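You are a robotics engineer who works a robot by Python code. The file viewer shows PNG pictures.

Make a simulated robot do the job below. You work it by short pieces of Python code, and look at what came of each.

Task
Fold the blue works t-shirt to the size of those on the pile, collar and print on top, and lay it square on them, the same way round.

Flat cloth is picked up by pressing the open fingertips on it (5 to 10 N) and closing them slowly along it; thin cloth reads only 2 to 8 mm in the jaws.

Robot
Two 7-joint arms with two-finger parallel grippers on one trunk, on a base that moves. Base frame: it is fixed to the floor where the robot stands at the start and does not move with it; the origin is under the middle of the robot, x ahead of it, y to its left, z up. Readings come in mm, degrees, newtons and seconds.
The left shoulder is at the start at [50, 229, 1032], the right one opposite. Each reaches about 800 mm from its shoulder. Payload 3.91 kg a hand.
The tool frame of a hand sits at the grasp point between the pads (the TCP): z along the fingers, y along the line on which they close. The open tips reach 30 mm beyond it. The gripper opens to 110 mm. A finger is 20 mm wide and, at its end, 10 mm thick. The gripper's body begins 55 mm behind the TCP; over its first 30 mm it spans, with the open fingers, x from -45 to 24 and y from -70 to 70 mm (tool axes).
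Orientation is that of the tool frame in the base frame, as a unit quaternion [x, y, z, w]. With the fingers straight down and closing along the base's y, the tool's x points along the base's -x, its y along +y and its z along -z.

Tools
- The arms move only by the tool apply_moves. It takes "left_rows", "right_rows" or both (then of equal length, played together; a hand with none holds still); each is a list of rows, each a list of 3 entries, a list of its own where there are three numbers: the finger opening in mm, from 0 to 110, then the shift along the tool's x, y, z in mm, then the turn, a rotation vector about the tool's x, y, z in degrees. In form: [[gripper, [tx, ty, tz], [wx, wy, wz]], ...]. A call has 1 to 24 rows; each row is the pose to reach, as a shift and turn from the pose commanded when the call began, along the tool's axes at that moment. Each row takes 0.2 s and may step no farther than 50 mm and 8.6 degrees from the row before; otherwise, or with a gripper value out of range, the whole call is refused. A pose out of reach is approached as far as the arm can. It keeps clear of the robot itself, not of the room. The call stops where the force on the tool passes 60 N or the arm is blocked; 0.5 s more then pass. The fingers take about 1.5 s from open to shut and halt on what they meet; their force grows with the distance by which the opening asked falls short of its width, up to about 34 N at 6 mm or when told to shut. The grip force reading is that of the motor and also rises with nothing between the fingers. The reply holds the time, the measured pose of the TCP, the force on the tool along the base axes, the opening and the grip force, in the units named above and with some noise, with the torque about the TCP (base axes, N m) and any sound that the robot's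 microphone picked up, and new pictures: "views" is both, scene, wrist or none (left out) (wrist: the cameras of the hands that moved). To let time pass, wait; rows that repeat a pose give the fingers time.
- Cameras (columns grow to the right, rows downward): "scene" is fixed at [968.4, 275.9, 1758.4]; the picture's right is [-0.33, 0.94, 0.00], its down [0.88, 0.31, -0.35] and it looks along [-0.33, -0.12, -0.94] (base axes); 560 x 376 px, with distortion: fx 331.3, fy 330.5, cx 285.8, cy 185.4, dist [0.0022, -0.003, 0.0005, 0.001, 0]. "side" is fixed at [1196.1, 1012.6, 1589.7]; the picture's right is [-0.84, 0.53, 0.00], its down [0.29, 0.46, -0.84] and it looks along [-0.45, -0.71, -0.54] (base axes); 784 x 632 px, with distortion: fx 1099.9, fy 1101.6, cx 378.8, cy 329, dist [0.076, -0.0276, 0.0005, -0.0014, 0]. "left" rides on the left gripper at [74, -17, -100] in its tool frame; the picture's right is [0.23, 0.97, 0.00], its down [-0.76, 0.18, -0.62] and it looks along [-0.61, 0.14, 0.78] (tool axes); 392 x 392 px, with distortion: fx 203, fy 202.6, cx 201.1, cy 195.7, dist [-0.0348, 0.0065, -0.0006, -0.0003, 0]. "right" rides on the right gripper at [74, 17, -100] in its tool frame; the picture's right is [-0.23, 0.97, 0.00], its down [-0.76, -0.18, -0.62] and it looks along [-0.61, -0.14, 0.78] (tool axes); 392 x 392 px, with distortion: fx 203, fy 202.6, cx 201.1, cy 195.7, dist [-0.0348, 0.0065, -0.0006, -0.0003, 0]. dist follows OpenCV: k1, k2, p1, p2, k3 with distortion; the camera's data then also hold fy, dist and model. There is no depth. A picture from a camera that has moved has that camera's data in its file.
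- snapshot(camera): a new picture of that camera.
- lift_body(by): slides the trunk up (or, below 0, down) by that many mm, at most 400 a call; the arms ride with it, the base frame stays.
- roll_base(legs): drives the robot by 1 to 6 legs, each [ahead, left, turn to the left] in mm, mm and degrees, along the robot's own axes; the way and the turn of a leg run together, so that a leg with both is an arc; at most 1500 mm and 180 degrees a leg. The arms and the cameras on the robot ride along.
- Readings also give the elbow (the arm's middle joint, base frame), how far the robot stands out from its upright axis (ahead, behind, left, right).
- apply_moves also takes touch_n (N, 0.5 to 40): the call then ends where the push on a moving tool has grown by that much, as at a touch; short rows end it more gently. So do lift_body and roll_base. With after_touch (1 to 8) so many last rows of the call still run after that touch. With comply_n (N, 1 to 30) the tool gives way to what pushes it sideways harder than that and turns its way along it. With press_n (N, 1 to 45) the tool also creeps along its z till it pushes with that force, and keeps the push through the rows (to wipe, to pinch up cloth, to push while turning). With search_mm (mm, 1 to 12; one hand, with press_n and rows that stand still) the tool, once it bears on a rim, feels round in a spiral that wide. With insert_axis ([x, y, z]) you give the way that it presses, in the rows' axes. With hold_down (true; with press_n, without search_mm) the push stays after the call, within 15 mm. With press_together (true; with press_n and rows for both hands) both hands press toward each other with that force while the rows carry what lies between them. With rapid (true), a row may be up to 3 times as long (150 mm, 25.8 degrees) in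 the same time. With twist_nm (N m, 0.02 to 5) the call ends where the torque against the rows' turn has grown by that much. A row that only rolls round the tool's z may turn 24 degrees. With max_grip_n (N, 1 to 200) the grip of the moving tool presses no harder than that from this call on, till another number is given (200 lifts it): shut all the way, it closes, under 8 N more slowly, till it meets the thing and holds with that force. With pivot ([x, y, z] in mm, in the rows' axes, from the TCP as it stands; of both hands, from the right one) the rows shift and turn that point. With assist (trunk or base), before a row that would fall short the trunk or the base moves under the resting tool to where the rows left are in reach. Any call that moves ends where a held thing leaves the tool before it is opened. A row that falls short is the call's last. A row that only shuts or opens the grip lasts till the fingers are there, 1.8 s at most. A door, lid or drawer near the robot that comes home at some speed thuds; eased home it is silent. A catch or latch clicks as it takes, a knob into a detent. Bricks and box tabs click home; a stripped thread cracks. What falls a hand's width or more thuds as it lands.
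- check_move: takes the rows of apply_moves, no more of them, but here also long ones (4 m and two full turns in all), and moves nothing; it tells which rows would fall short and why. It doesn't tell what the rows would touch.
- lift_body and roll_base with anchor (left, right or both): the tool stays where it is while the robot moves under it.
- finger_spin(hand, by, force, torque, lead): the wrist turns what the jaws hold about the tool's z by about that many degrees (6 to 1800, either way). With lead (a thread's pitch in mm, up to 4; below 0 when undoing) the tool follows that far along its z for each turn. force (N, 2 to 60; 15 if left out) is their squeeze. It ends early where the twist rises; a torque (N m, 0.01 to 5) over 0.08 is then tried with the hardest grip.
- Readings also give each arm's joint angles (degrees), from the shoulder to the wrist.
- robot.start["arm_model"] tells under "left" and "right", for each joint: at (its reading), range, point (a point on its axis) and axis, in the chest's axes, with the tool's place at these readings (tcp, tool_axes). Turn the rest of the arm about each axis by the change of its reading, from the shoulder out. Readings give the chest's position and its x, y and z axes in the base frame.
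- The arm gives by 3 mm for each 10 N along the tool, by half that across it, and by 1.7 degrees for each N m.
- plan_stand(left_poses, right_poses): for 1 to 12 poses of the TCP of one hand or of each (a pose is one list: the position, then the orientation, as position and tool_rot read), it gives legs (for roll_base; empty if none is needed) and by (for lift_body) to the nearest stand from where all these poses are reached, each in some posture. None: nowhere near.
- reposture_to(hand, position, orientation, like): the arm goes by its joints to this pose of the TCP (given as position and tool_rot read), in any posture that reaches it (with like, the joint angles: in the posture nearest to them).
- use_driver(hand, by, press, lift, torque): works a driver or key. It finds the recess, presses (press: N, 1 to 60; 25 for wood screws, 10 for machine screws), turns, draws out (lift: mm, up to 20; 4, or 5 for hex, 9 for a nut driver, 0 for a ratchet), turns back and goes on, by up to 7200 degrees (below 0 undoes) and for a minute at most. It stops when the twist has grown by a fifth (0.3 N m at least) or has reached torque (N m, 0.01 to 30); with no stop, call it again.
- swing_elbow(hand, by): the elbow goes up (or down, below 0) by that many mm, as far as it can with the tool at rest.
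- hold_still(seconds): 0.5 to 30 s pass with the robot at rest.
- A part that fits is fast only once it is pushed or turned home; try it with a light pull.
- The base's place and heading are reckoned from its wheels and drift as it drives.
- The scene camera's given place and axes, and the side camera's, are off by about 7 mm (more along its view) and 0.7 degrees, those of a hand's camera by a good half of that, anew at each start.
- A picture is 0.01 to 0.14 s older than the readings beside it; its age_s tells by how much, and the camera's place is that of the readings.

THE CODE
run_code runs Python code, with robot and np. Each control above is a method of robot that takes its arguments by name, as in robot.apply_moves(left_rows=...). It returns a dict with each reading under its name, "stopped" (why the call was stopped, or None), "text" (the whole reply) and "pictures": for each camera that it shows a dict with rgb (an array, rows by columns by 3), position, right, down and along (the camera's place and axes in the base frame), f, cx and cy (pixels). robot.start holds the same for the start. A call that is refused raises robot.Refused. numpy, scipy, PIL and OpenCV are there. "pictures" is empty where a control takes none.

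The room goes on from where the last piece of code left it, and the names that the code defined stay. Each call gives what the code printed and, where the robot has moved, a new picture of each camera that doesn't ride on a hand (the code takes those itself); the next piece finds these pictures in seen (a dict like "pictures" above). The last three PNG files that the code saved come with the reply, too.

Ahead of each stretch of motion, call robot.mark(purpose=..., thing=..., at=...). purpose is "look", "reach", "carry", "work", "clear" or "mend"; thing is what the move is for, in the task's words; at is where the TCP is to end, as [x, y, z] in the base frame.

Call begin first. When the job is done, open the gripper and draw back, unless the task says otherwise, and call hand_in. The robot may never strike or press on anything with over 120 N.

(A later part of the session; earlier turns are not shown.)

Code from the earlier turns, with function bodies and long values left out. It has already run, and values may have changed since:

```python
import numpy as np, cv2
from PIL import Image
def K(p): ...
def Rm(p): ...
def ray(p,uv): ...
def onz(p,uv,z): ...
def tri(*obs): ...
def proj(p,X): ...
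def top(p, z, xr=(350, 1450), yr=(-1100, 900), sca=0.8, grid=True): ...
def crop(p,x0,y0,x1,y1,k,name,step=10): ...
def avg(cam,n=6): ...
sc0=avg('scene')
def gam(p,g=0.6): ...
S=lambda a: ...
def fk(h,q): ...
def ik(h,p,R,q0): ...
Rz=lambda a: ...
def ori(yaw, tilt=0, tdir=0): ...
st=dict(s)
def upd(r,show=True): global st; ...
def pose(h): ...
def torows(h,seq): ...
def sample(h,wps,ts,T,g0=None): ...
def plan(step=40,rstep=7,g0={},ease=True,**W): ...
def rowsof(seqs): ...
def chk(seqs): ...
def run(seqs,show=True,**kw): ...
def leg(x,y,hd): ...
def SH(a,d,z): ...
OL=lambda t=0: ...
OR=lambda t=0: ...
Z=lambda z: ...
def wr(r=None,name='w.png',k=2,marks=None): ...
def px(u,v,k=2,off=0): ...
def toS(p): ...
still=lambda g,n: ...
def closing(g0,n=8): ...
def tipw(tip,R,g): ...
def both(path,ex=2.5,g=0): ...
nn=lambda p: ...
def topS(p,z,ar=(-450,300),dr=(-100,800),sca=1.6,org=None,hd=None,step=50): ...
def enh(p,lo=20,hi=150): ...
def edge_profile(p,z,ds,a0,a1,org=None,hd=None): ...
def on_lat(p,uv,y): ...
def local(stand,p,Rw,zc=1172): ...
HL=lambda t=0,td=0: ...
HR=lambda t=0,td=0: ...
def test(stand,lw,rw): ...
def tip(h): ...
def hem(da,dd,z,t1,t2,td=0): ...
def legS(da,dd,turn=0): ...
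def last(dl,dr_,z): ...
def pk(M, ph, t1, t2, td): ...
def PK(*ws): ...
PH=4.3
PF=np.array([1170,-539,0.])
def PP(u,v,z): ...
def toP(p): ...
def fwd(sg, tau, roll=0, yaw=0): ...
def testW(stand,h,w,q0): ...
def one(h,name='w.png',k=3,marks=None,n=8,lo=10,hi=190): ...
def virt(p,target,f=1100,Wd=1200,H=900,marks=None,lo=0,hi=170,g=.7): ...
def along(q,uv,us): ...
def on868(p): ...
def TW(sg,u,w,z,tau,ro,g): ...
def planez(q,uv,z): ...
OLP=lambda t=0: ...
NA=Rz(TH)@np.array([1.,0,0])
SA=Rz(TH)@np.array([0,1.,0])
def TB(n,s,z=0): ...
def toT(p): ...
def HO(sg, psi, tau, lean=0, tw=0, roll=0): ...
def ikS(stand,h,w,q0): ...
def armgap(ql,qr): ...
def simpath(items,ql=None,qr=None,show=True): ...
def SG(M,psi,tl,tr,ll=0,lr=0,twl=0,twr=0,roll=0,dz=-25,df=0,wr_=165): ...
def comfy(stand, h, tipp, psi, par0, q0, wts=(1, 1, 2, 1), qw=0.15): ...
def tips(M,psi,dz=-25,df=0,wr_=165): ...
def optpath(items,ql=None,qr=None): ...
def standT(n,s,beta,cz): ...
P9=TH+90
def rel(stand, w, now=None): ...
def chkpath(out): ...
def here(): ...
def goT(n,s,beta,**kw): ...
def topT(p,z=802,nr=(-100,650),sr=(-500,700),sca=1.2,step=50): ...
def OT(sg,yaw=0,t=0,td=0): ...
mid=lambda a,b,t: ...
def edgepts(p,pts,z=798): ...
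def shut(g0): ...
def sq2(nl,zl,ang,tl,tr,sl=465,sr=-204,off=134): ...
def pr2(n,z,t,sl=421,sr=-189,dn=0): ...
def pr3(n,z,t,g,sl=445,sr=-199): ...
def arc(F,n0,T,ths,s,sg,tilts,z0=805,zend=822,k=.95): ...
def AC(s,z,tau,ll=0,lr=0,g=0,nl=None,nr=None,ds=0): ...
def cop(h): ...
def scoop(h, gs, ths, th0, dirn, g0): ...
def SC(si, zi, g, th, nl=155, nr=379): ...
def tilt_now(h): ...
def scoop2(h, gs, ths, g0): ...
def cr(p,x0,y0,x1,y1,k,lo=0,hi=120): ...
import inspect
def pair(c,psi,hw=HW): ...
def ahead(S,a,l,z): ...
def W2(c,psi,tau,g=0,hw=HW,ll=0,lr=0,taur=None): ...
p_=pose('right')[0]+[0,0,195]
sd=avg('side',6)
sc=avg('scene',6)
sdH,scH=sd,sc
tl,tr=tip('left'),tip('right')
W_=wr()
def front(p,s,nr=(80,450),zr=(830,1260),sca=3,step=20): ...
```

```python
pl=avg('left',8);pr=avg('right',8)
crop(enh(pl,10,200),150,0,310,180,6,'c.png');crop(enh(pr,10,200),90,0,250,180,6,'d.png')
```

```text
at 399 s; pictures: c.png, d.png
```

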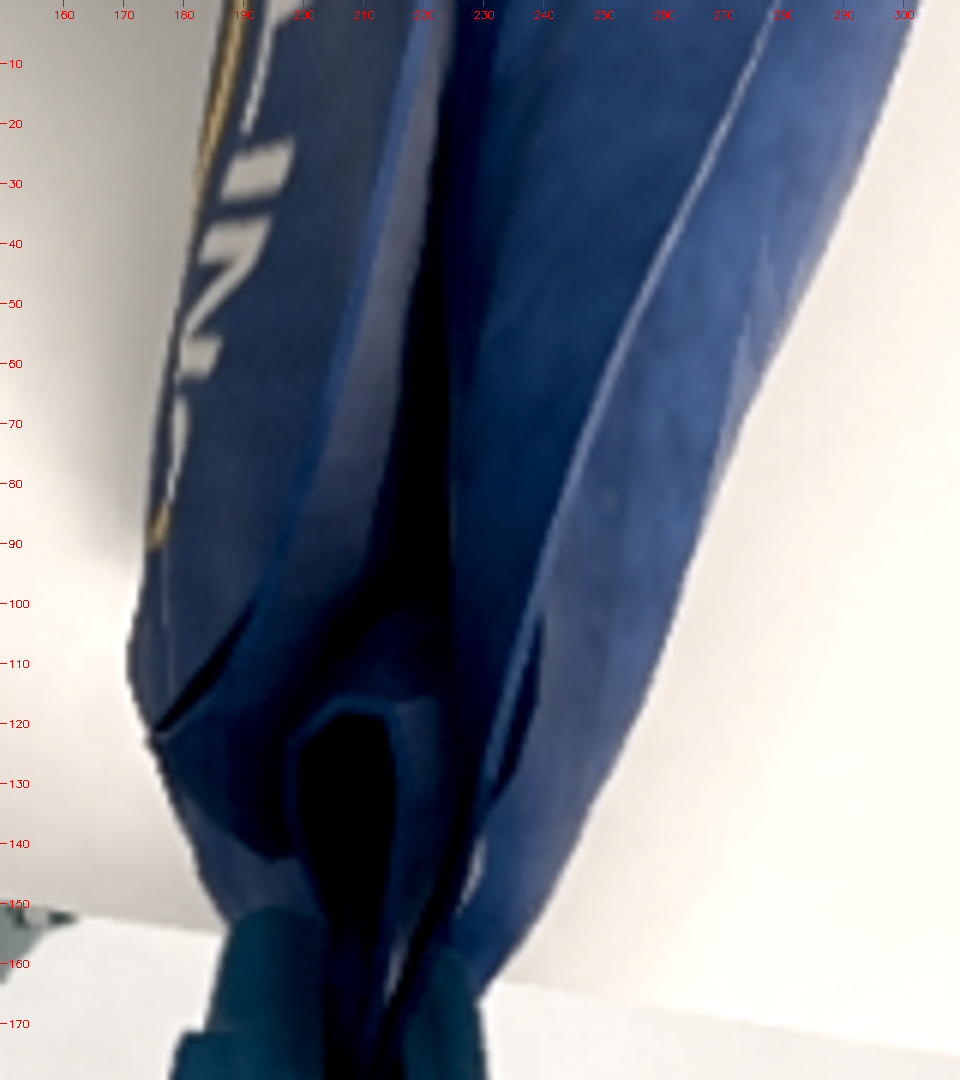

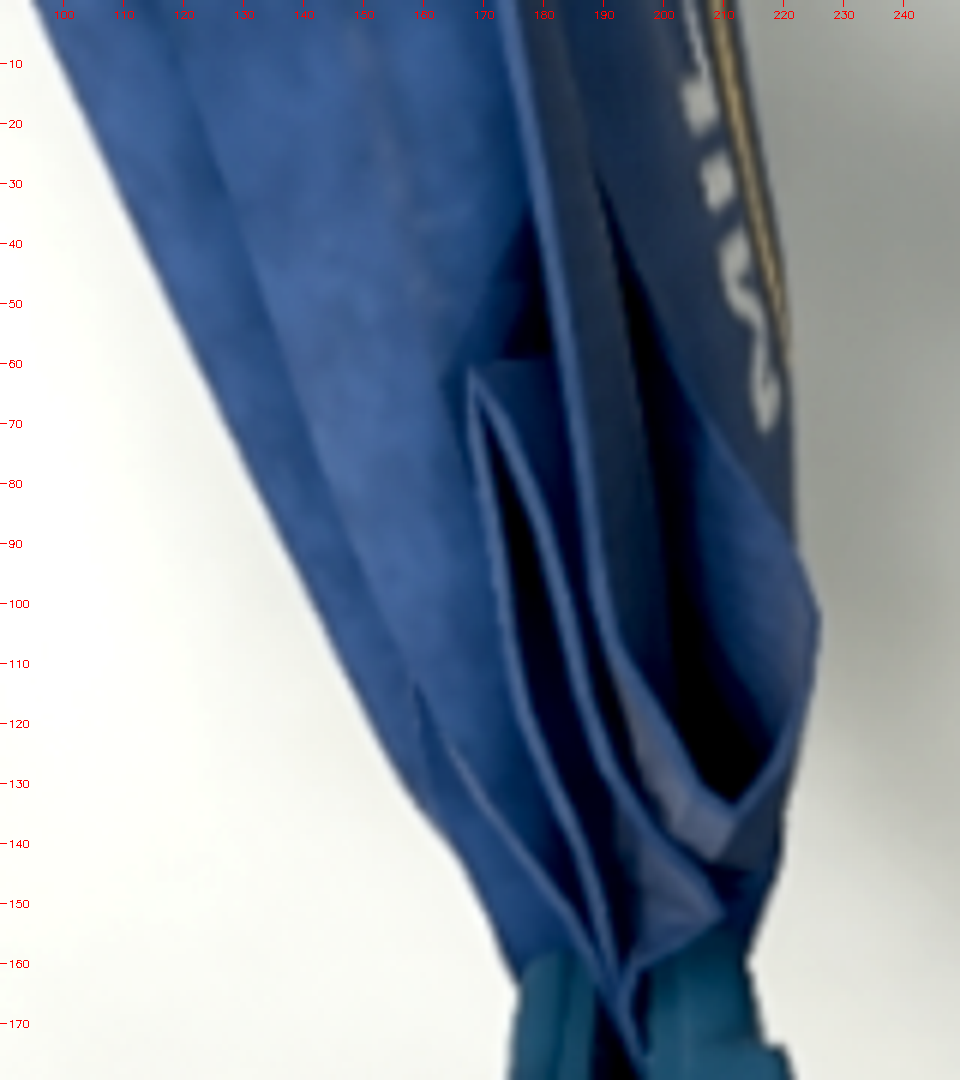

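```python
sdA=dict(sdH);sdA['position']=np.array(sdH['position'])-16*NA
for nm,a,b in (('barG',(pl,(175,91)),(sdA,(399,443))),('barM',(pr,(220.5,62)),(sdA,(230,531))),('Mtop',(pr,(216.5,71)),(sdA,(215,480))),('neckG',(pl,(175,122)),(sdA,(398,254)))):
    x,e=tri(a,b);print(nm,toT(x).round(),np.round(e,1))
for nm,p_,uv in(('barG',pl,(175,91)),('barM',pr,(220.5,62))):
    print(nm,[toT(onz(p_,uv,z)).round() for z in(980,1000,1020,1040)])
print('scene back corner M',[toT(onz(scH,(314.5,347),z)).round() for z in(880,910,940)])
print('scene back corner G',[toT(onz(scH,(347,234),z)).round() for z in(880,910,940)])
print('scene neck G',[toT(onz(scH,(398,242),z)).round() for z in(1180,1200)], 'tipL inner',toT(onz(scH,(376,225),1187)).round())
```

```text
barG [ 175.  407. 1019.] [1.4 1.4]
barM [ 333.  402. 1006.] [2.6 2.6]
Mtop [ 337.  397. 1055.] [0.9 0.9]
neckG [ 184.  412. 1201.] [3. 3.]
barG [array([170., 405., 980.]), array([ 173.,  406., 1000.]), array([ 176.,  406., 1020.]), array([ 179.,  407., 1040.])]
barM [array([338., 399., 980.]), array([ 336.,  400., 1000.]), array([ 334.,  401., 1020.]), array([ 332.,  402., 1040.])]
scene back corner M [array([411., 341., 880.]), array([409., 338., 910.]), array([406., 335., 940.])]
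scene back corner G [array([121., 361., 880.]), array([129., 357., 910.]), array([137., 354., 940.])]
scene neck G [array([ 188.,  413., 1180.]), array([ 194.,  407., 1200.])] tipL inner [ 171.  369. 1187.]
at 399 s; pictures: none, as the robot has not moved
```

```python
S1=here();tl,tr=tip('left'),tip('right');c0=(tl+tr)/2
c1=ahead(S1,575,-24,1195)
ws=[]
for f,tau in((.25,86),(.5,75),(.75,64),(1,55)):
    psi=P9+(S1[2]-2.5-P9)*f
    c=(1-f)*c0+f*c1
    ws.append(W2(c,psi,tau,ll=4*(1-f)))
    print(toT(c).round(),end=' ')
print()
simpath([(S1,)+w for w in ws])
sq=plan(step=22,rstep=4,**PK(*ws));chk(sq)
d=[np.linalg.norm((a[0]+30*a[1][:,2])-(b[0]+30*b[1][:,2])) for a,b in zip(sq['left'],sq['right'])];print(np.round(d,1))
print([toT(onz(scH,uv,z)).round() for uv in((499,238),(518,255)) for z in(800,900)])
```

```text
[ 276.  430. 1188.] [ 285.  476. 1190.] [ 295.  522. 1193.] [ 304.  568. 1195.] 
[ 390  330   29 1231] L [119   3 -91  83 -67  94  38] 0.0 R [ 118   29 -107   62  -66   95 -107] 0.0 gap 220
[ 390  330   29 1231] L [ 124    9 -100   86  -71   90   15] 0.0 R [ 119   35 -106   75  -70   83  -83] 0.0 gap 225
[ 390  330   29 1231] L [ 124   17 -104   91  -83   83   -4] 0.0 R [ 120   39 -105   90  -82   74  -54] 0.0 gap 225
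[ 390  330   29 1231] L [ 120   27 -104   93  -94   72  -25] 0.0 R [ 121   33 -105   98  -96   75  -22] 0.0 gap 224
21 rows: every row is in reach
[223.7 223.6 223.5 223.5 223.8 224.3 224.3 224.  223.8 223.8 224.2 224.3
 224.1 223.9 223.9 224.1 224.2 224.1 223.9 223.9 224. ]
[array([ -5., 799., 800.]), array([ 32., 742., 900.]), array([ 31., 854., 800.]), array([ 64., 791., 900.])]
at 399 s; pictures: scene, side
```

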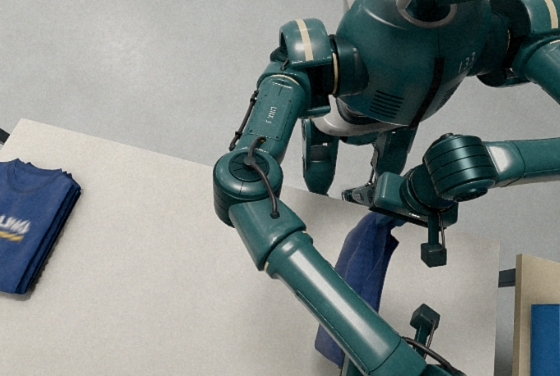

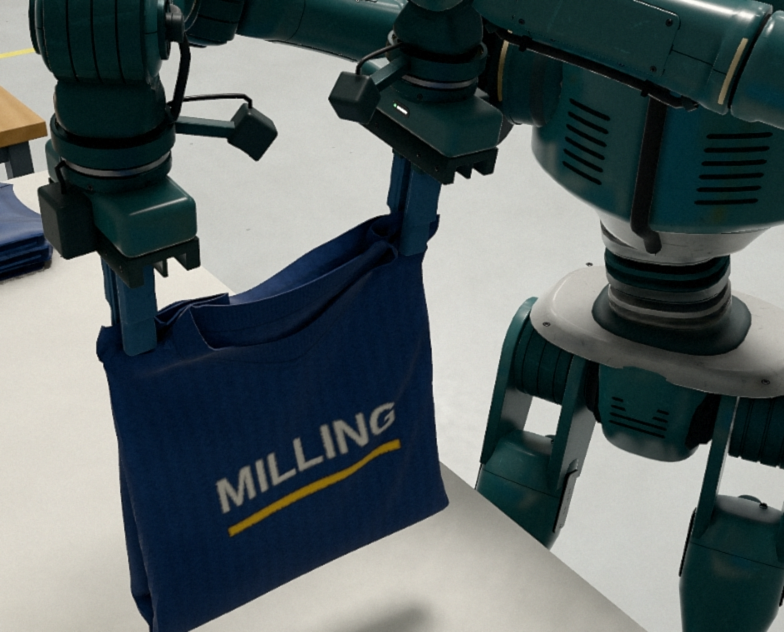

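```python
robot.mark(purpose='carry',thing='folded blue t-shirt',at=[float(x) for x in sq['right'][-1][0]])
r=run(sq,views='none')
W_=wr()
```

```text
t 404.0 stopped None base [389.6, 330.3, 28.9] chest [388.2, 330.3, 1232.5]
  left [838.7, 679.9, 1219.8] F [0.3, 0.0, -0.2] gap 6.1 13.3 q [110.1, 27.4, -90.9, 92.5, -103.1, 81.8, -26.3]
  right [939.3, 479.9, 1219.3] F [0.0, 0.3, -1.4] gap 4.5 33.8 q [121.7, 33.6, -105.6, 97.8, -95.8, 74.5, -22.7]
at 404 s; pictures: scene, side, w.png
```

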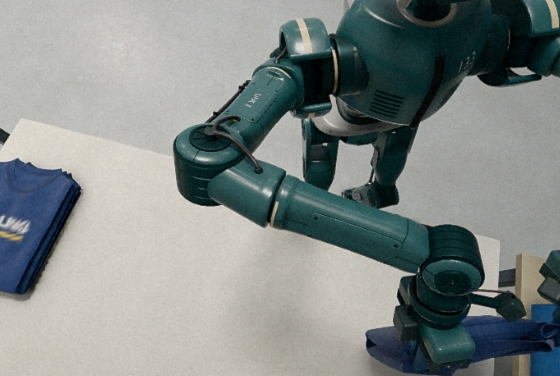

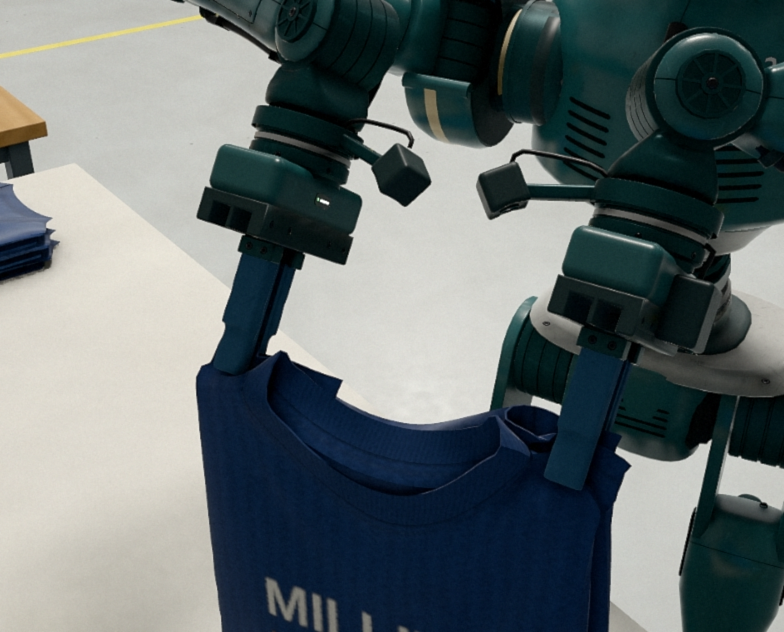

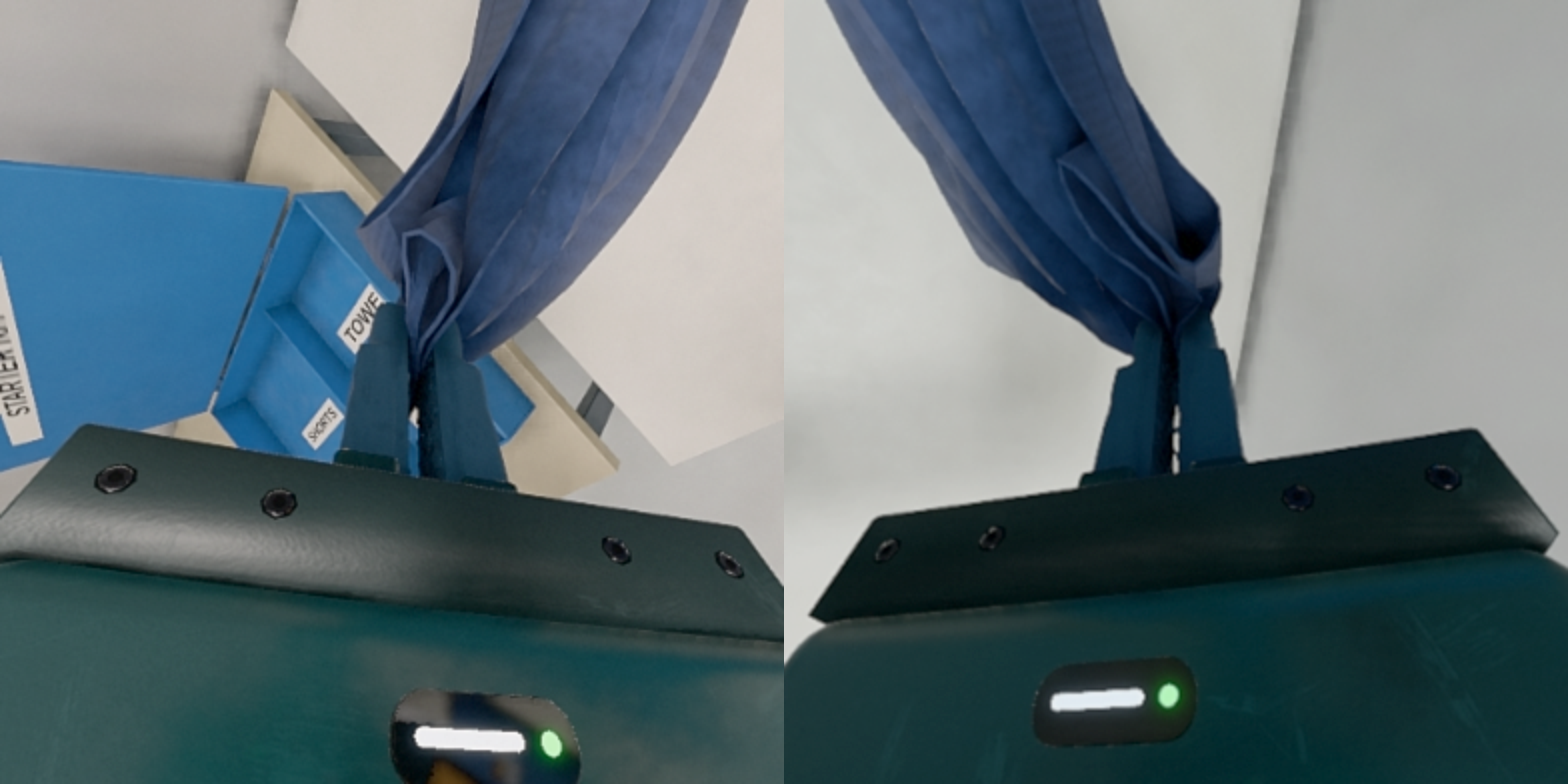

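```python
print(st['left_elbow'],st['right_elbow'],st['stands out'])
A_=standT(-262,215,0.4,0);l1=leg(A_[0],A_[1],A_[2])
B_=(430,-565,PH);dv=Rz(-A_[2])@np.array([B_[0]-A_[0],B_[1]-A_[1],0]);l2=[float(dv[0]),float(dv[1]),float(B_[2]-A_[2])]
print(l1,l2)
S1=here();pr_=Rz(PH-S1[2])@(pose('right')[0]-np.array([S1[0],S1[1],0]))+np.array([430,-565,0])
robot.mark(purpose='carry',thing='folded blue t-shirt',at=[float(x) for x in pr_])
r=upd(robot.roll_base(legs=[l1,l2]))
print(toP(tip('left')),toP(tip('right')))
W_=wr()
```

```text
[492.9, 794.0, 1329.9] [821.1, 131.0, 1369.0] [590.0, 300.0, 410.0, 450.0]
[-63.435333859865835, -121.78445554804624, -24.56] [8.338505322808299, -764.3120152438333, -0.040000000000000036]
t 412.6 stopped None base [421.0, -572.4, 2.9] chest [421.2, -572.6, 1232.4]
  left [979.4, -457.2, 1220.1] F [0.2, -0.3, -0.3] gap 6.1 13.2 q [110.2, 27.4, -90.9, 92.5, -103.2, 81.8, -26.2]
  right [981.4, -681.0, 1219.4] F [0.4, 0.4, -1.5] gap 4.5 34.3 q [121.7, 33.6, -105.7, 97.9, -96.0, 74.5, -22.2]
[-166.7   94.8 1195.6] [-181.5 -128.7 1194.9]
at 413 s; pictures: scene, side, w.png
```

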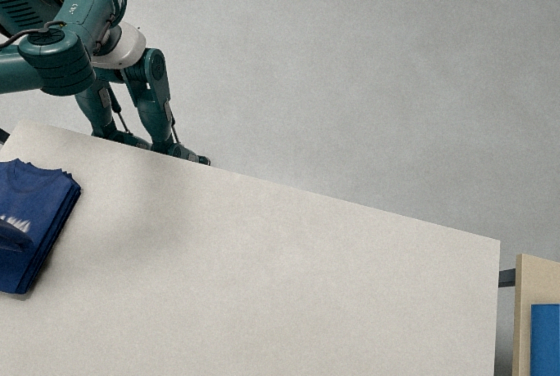

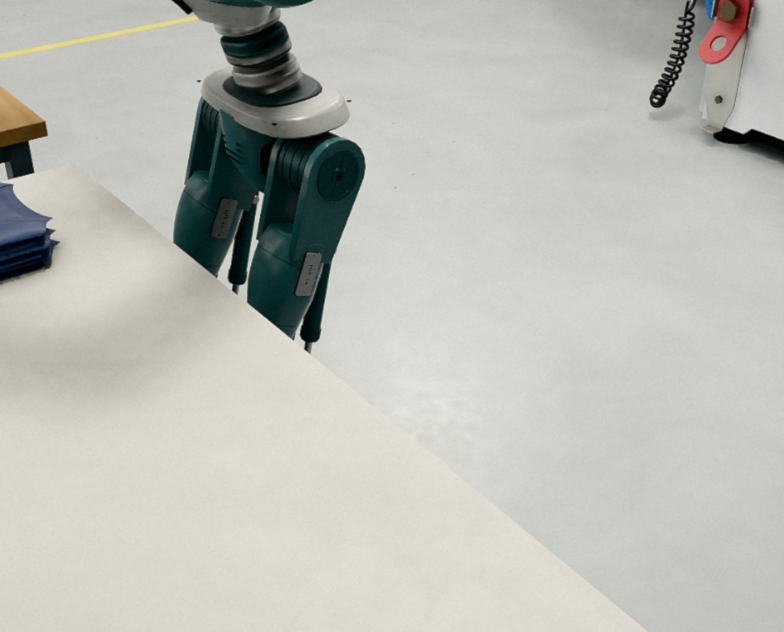

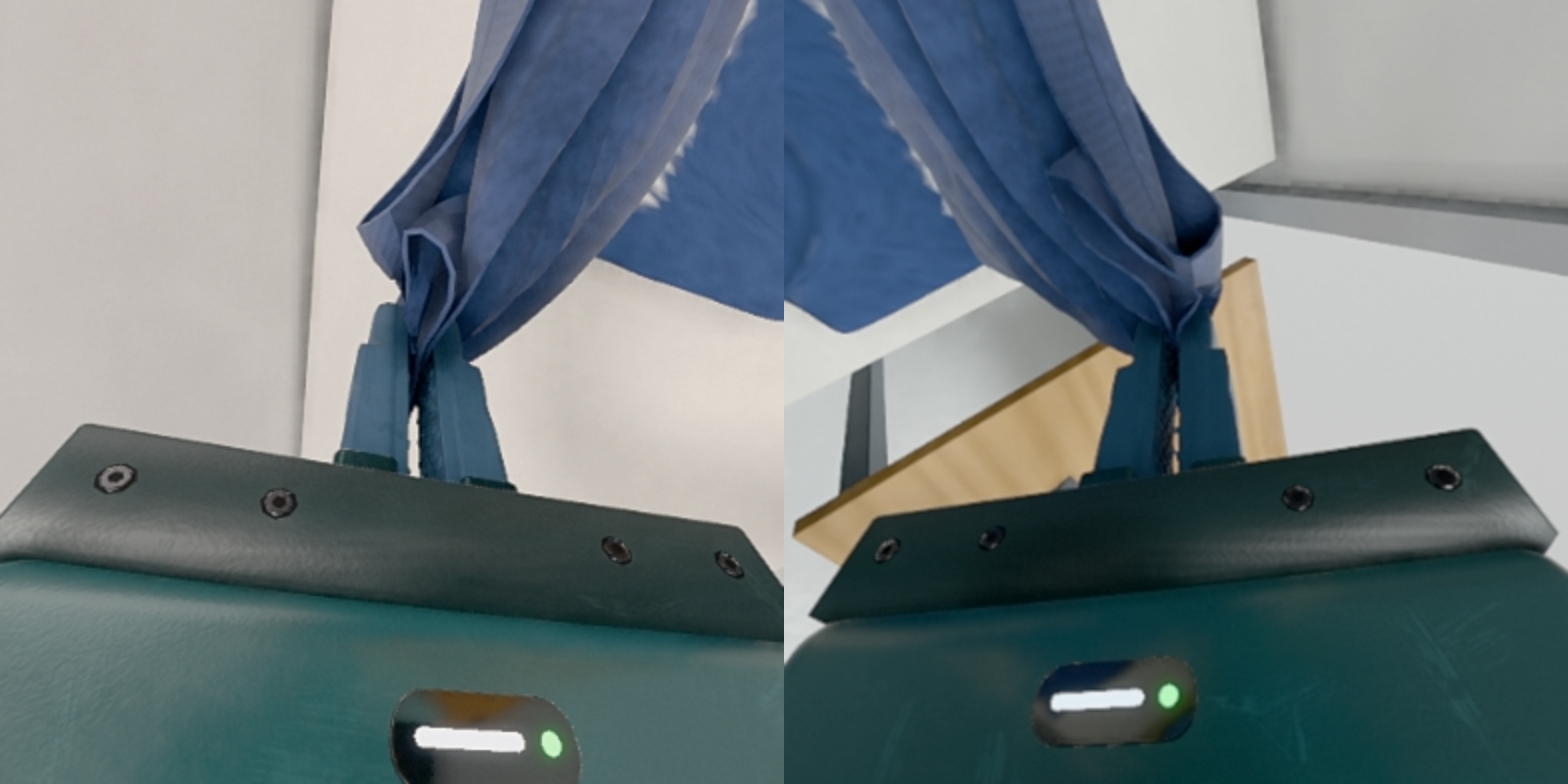

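```python
pl=avg('left',8);pr=avg('right',8);sc=avg('scene',6);plP,prP,scP=pl,pr,sc
a=topS(enh(pl,10,230),850,(-420,300),(-300,300),1.5,PF,PH,20);b=topS(enh(pr,10,230),850,(-420,300),(-300,300),1.5,PF,PH,20)
Image.fromarray(np.hstack([a,b])).save('p.png')
Image.fromarray(topS(enh(sc,0,170),850,(-420,60),(-200,220),2.6,PF,PH,20)).save('q.png')
print('far edge L',[toT(onz(pl,uv,799)).round() for uv in((165,2),(158,110),(150,225))])
print('far edge R',[toT(onz(pr,uv,799)).round() for uv in((237,2),(246,80))],'end edge R',[toT(onz(pr,uv,799)).round() for uv in((246,80),(216,96),(119,143),(2,200))])
print('leg: sc0 table corner',toT(onz(sc0,(21,119),799)))
```

```text
far edge L [array([ 744., -627.,  799.]), array([ 747., -357.,  799.]), array([762., 190., 799.])]
far edge R [array([ 746., -609.,  799.]), array([ 741., -793.,  799.])] end edge R [array([ 741., -793.,  799.]), array([ 618., -794.,  799.]), array([ 314., -784.,  799.]), array([  52., -773.,  799.])]
leg: sc0 table corner [   6.5 -761.1  799. ]
at 413 s; pictures: p.png, q.png
```

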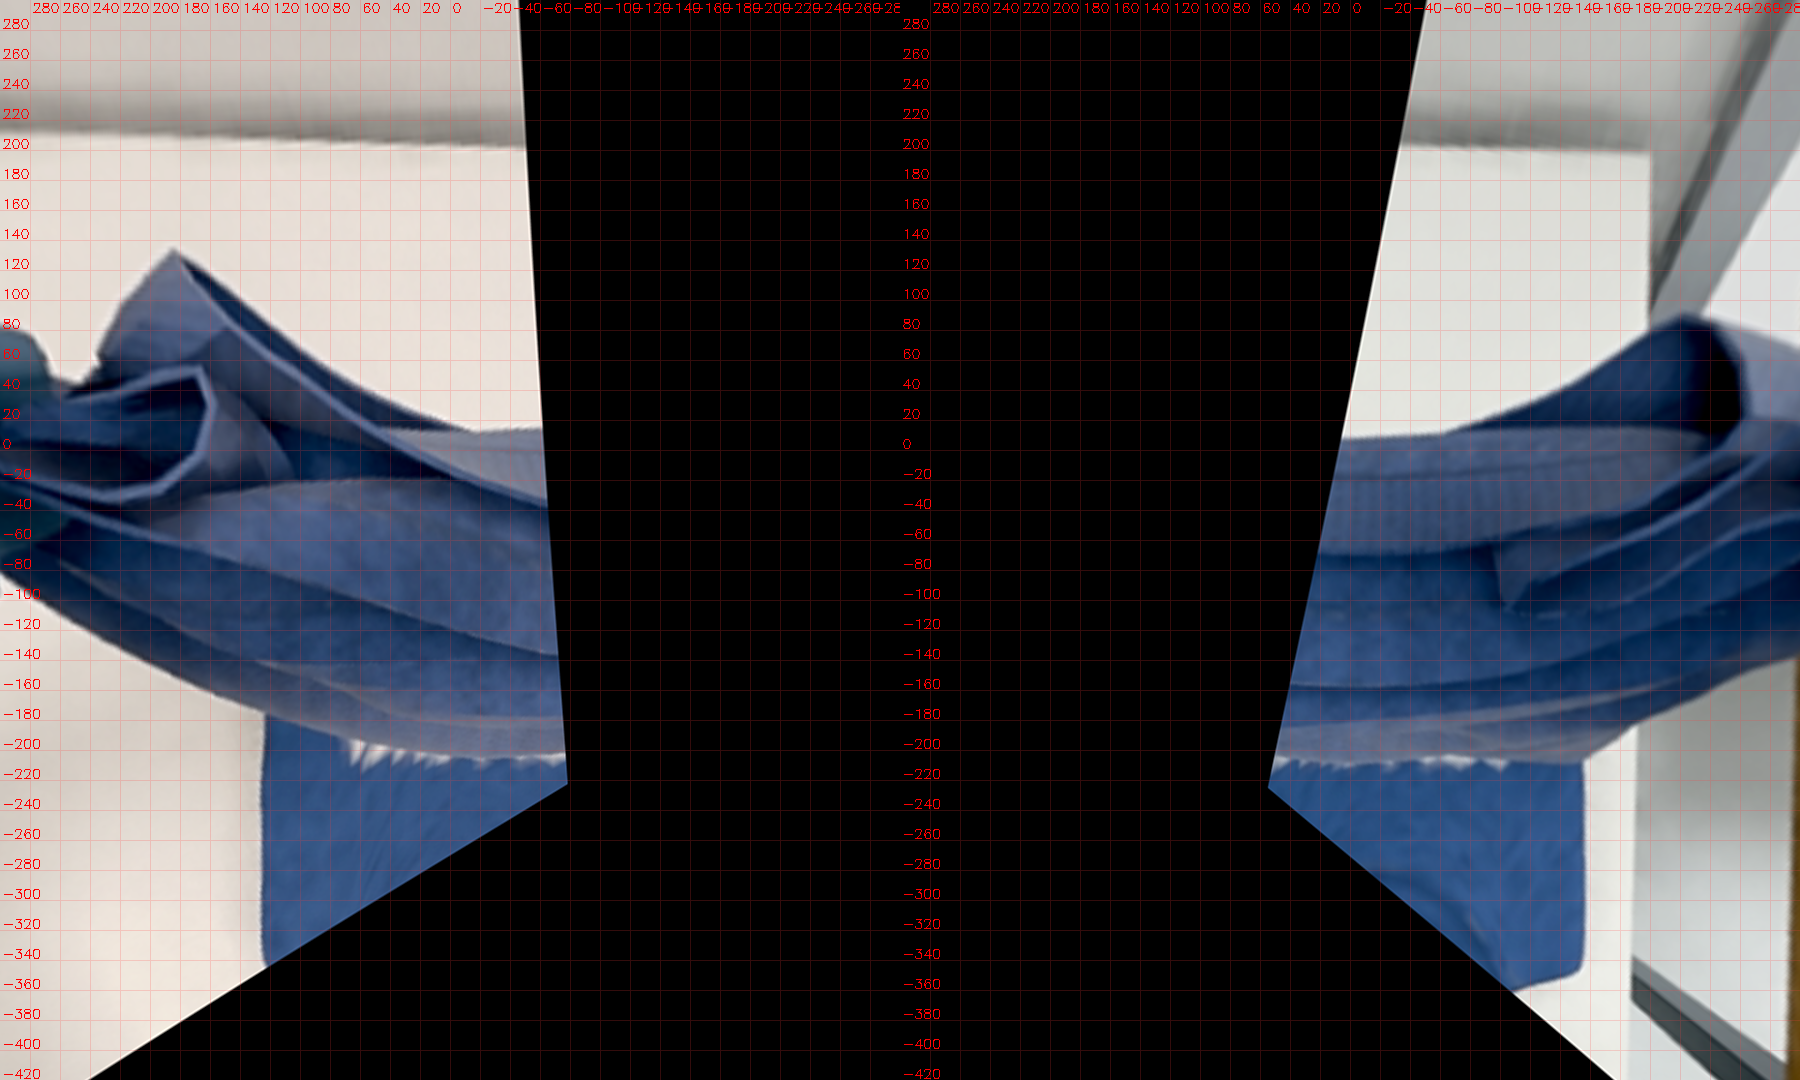

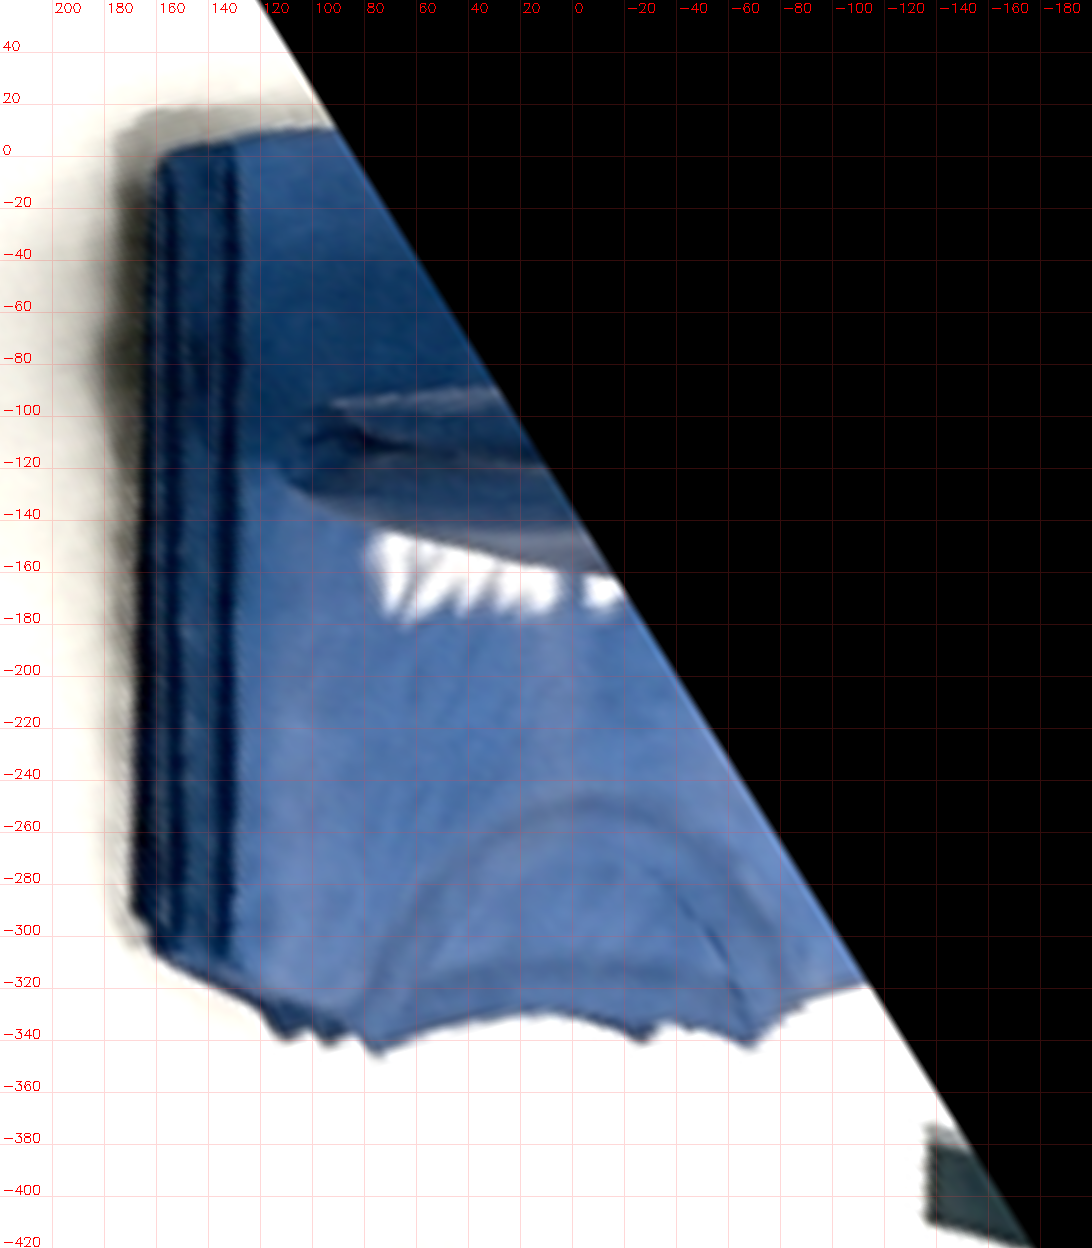

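```python
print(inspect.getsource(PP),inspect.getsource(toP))
PF0,PH0=np.array(PF,float).copy(),PH
PF=PP(-20,-17,PF0[2] if len(PF0)>2 else 0);PH=3.9
print(PF,toP(tip('left')),toP(tip('right')))
a=topS(enh(plP,10,230),850,(-400,-140),(-200,200),2.2,PF,PH,20);b=topS(enh(prP,10,230),850,(-400,-140),(-200,200),2.2,PF,PH,20)
Image.fromarray(np.hstack([a,b])).save('p.png')
YW=-2.5
def LW(u,v,z,tau,g=0,yw=None,**k): return W2(PP(u,v,z),PH+(YW if yw is None else yw),tau,g,**k)
S2=here()
path=[LW(-70,-7,1190,49),LW(-2,-11,1168,44),LW(-12,-11,1135,44),LW(-80,-9,1070,45),LW(-160,-6,995,47),LW(-240,-3,920,50),LW(-290,-1,880,53),LW(-307,-1,868,54),LW(-360,-1,875,60)]
simpath([(S2,)+w for w in path])
print(robot.check_move(**rowsof(PK(*path)))['text'])
```

```text
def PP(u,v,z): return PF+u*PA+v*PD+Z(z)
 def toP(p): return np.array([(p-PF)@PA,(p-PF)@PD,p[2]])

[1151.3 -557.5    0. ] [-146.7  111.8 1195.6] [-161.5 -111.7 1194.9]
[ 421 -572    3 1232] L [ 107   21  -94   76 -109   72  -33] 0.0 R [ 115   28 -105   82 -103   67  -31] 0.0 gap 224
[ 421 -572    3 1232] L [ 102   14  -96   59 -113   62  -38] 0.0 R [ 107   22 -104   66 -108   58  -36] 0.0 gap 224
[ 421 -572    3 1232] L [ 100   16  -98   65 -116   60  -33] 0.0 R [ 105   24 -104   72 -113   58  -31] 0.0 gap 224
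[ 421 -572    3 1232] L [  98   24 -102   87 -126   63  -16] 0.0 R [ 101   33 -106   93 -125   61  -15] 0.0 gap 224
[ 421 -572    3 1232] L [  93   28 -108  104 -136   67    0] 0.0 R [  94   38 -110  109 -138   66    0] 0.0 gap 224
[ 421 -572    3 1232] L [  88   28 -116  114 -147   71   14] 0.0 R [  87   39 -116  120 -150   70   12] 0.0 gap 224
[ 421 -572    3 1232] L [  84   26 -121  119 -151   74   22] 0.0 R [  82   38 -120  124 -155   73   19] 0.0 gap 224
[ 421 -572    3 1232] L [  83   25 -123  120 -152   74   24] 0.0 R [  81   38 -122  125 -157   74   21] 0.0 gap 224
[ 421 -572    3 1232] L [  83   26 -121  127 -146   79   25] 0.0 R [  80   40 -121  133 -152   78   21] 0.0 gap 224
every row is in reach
at 413 s; pictures: scene, side, p.png
```

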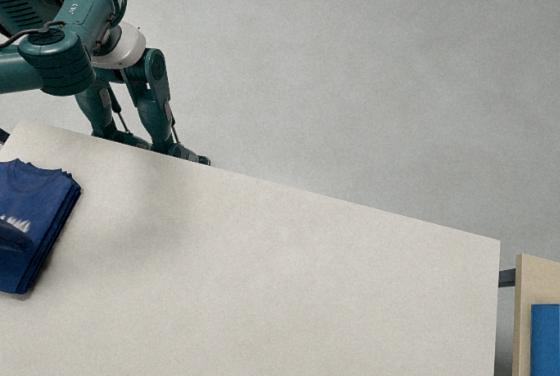

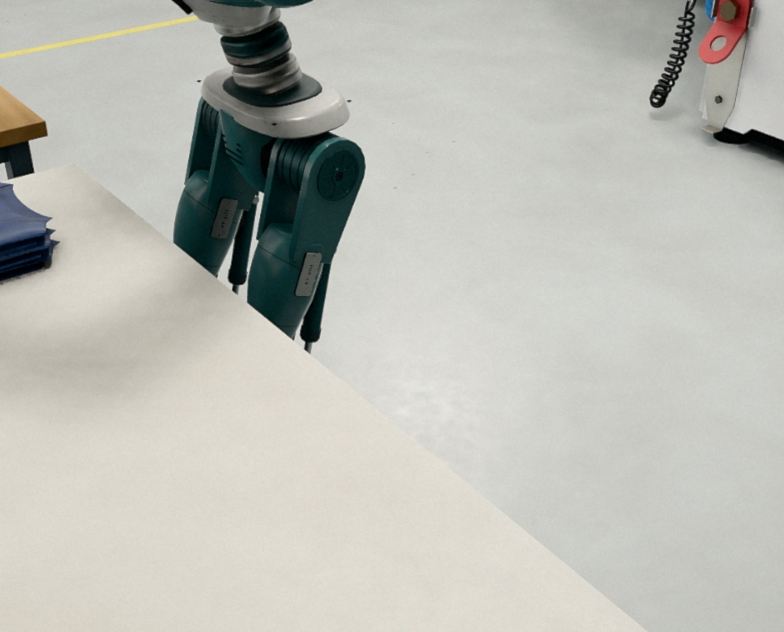

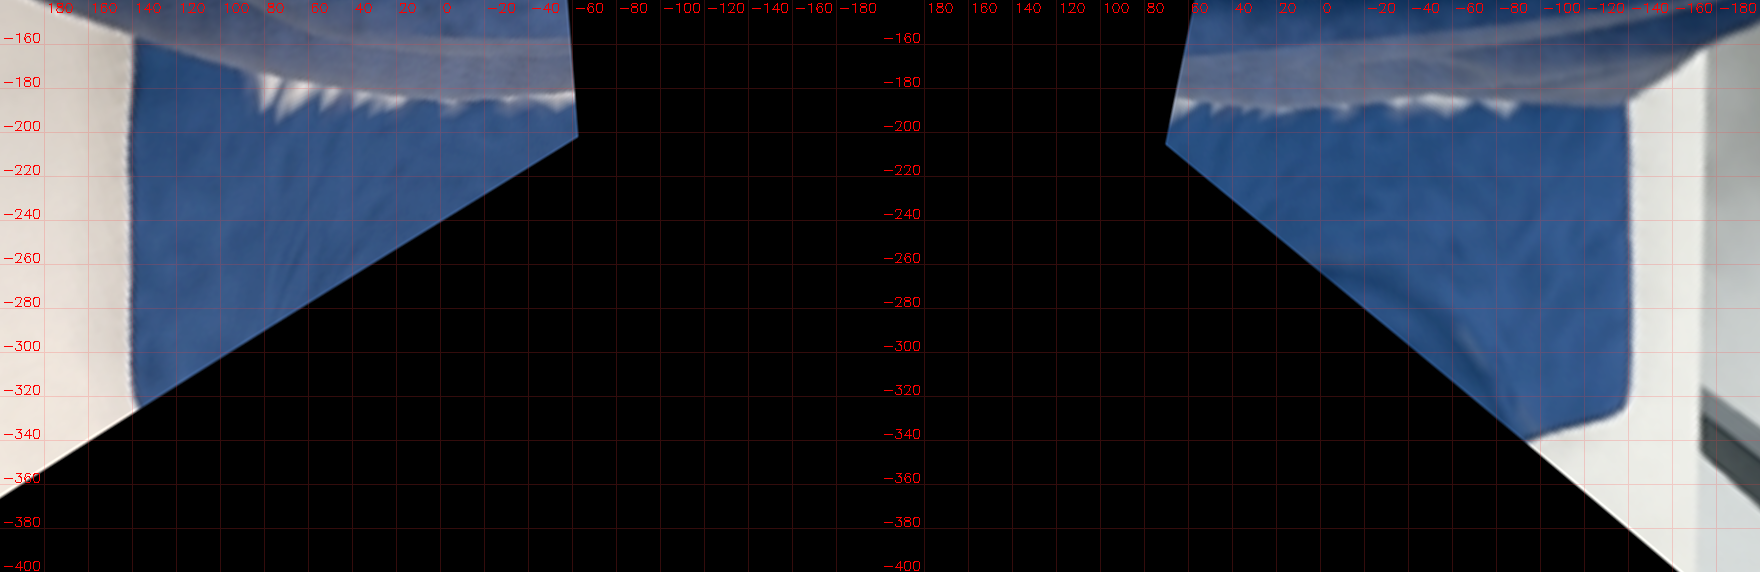

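```python
sq=plan(step=22,rstep=4,**PK(LW(-70,-7,1190,49),LW(-4,-11,1166,44)))
robot.mark(purpose='carry',thing='folded blue t-shirt',at=[float(x) for x in sq['right'][-1][0]])
r=run(sq,views='none')
def pview(z=850,k=1.5,ar=(-420,120),dr=(-260,260),name='p.png'):
    global pl,pr
    pl=avg('left',6);pr=avg('right',6)
    a=topS(enh(pl,10,230),z,ar,dr,k,PF,PH,20);b=topS(enh(pr,10,230),z,ar,dr,k,PF,PH,20)
    Image.fromarray(np.hstack([a,b])).save(name)
pview()
sc=avg('scene',6)
Image.fromarray(topS(enh(sc,0,170),850,(-420,100),(-200,220),2.2,PF0,PH0,20)).save('q.png')
print(toP(tip('left')),toP(tip('right')))
```

```text
t 415.5 stopped None base [421.0, -572.2, 2.9] chest [421.1, -571.9, 1232.4]
  left [1123.8, -457.1, 1187.5] F [0.1, 0.0, -0.3] gap 6.1 13.5 q [101.5, 13.7, -93.8, 59.7, -114.1, 63.2, -38.6]
  right [1128.5, -680.5, 1187.3] F [0.1, 0.5, -1.7] gap 4.5 33.5 q [108.8, 22.5, -106.7, 67.6, -106.3, 57.5, -35.0]
[   1.5  101.  1166.5] [ -10.5 -122.  1166.3]
at 416 s; pictures: scene, side, p.png, q.png
```

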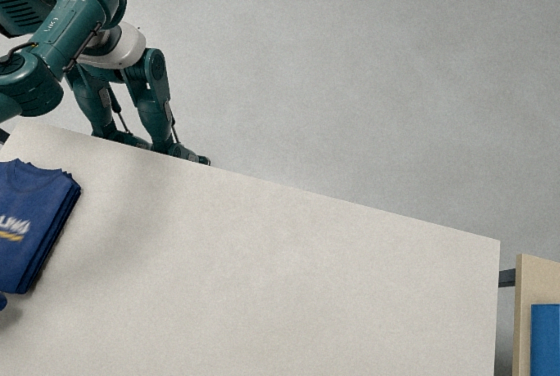

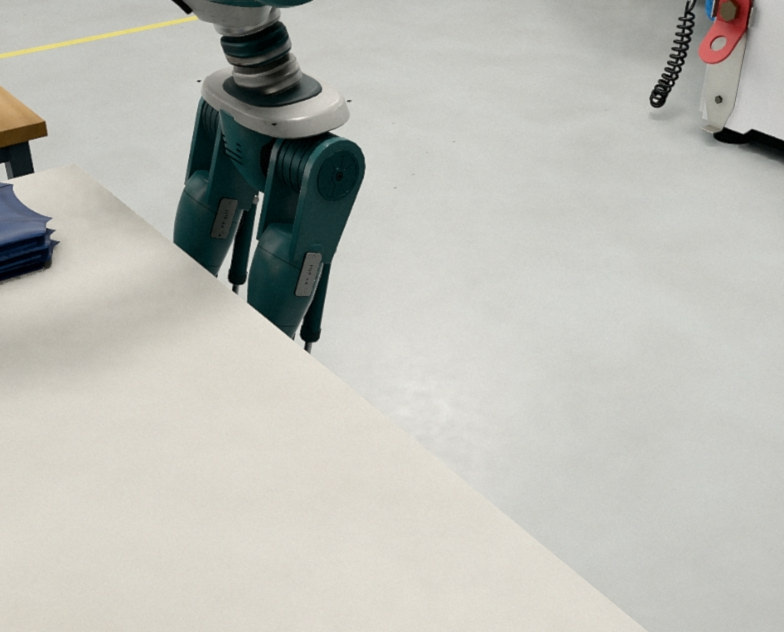

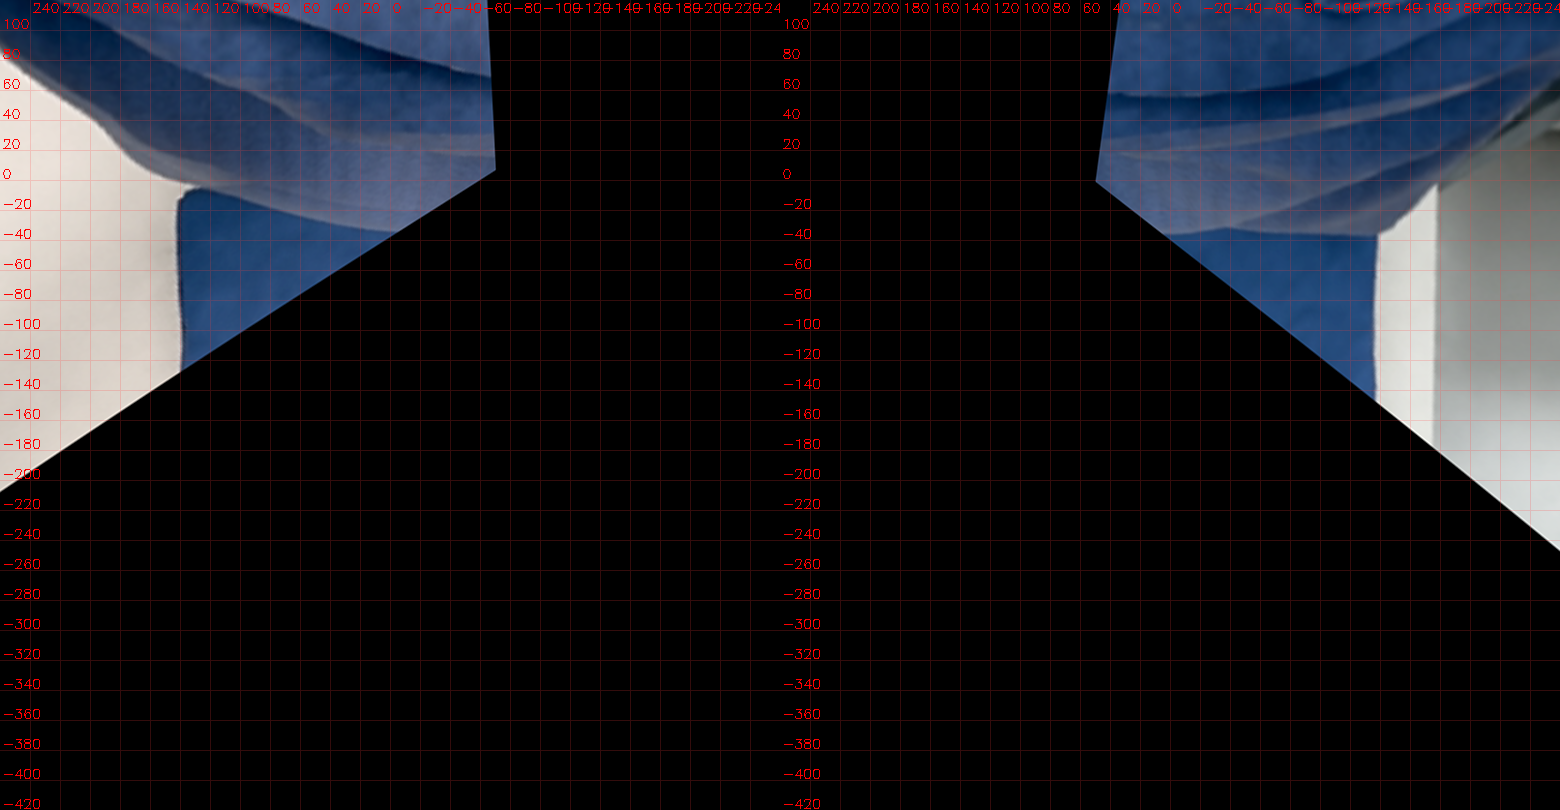

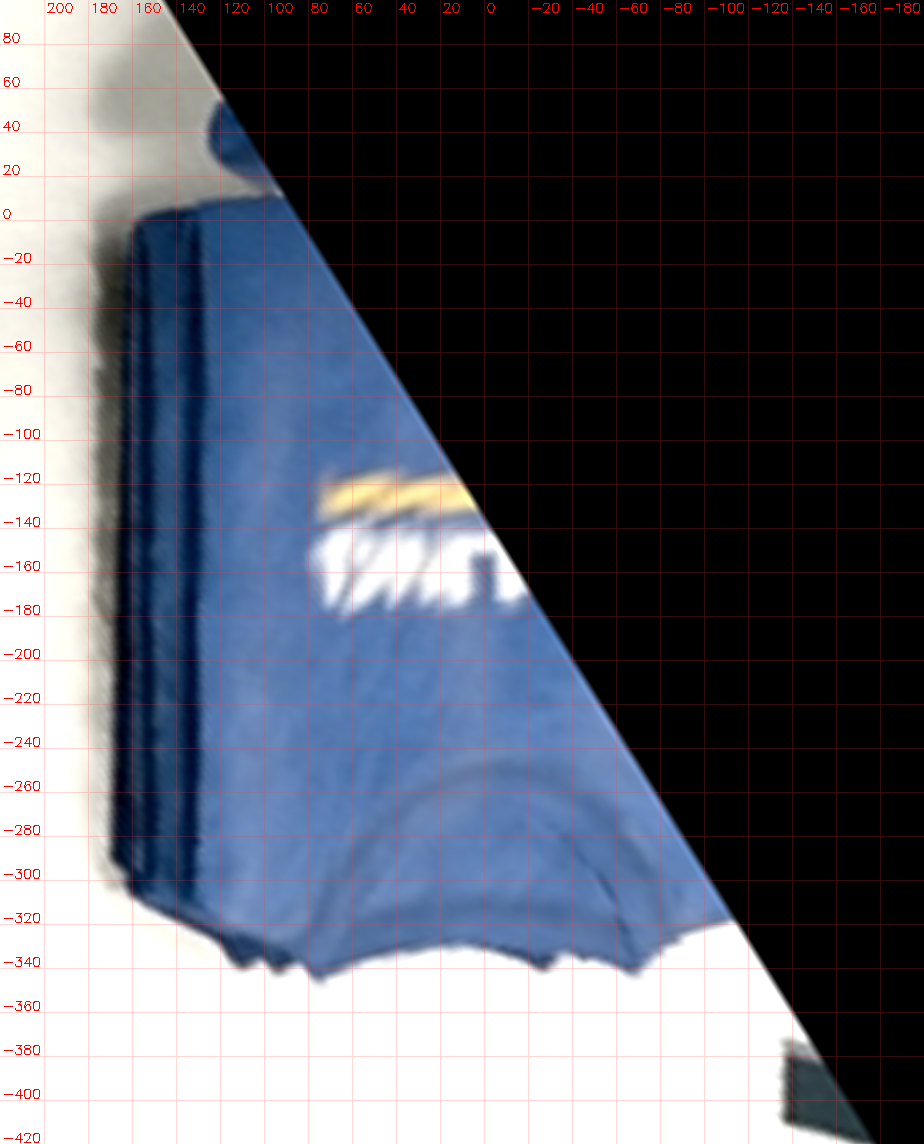

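```python
sq=plan(step=18,rstep=3,**PK(LW(-4,-14,1140,44,yw=0),LW(-24,-13,1112,44,yw=0),LW(-90,-11,1052,45,yw=-1),LW(-165,-7,986,47,yw=-1.5),LW(-235,-3,925,50,yw=-2),LW(-272,-1,897,52)))
print(len(sq['left']))
robot.mark(purpose='carry',thing='folded blue t-shirt',at=[float(x) for x in LW(-307,-1,868,54)[1][0]])
r=run(sq,views='none')
pview(860,1.7,(-420,80),(-220,220))
sc=avg('scene',6);sd=avg('side',6)
Image.fromarray(np.hstack([cr(sc,0,130,130,320,5,0,190),cr(sd,0,110,130,300,5,0,190)])).save('q.png')
W_=wr()
print(toP(tip('left')),toP(tip('right')))
```

```text
23
t 421.2 stopped None base [421.0, -572.2, 2.9] chest [421.0, -572.0, 1232.8]
  left [859.7, -468.0, 919.2] F [0.8, -0.1, 0.2] gap 6.1 13.5 q [79.5, 29.5, -112.2, 117.2, -151.4, 75.9, 13.8]
  right [865.5, -692.0, 919.3] F [0.7, 0.4, -0.8] gap 4.5 34.3 q [87.5, 37.4, -122.6, 122.6, -152.8, 70.6, 19.3]
[-265.5  110.1  895.7] [-276.5 -113.7  895.8]
at 422 s; pictures: scene, side, p.png, q.png, w.png
```

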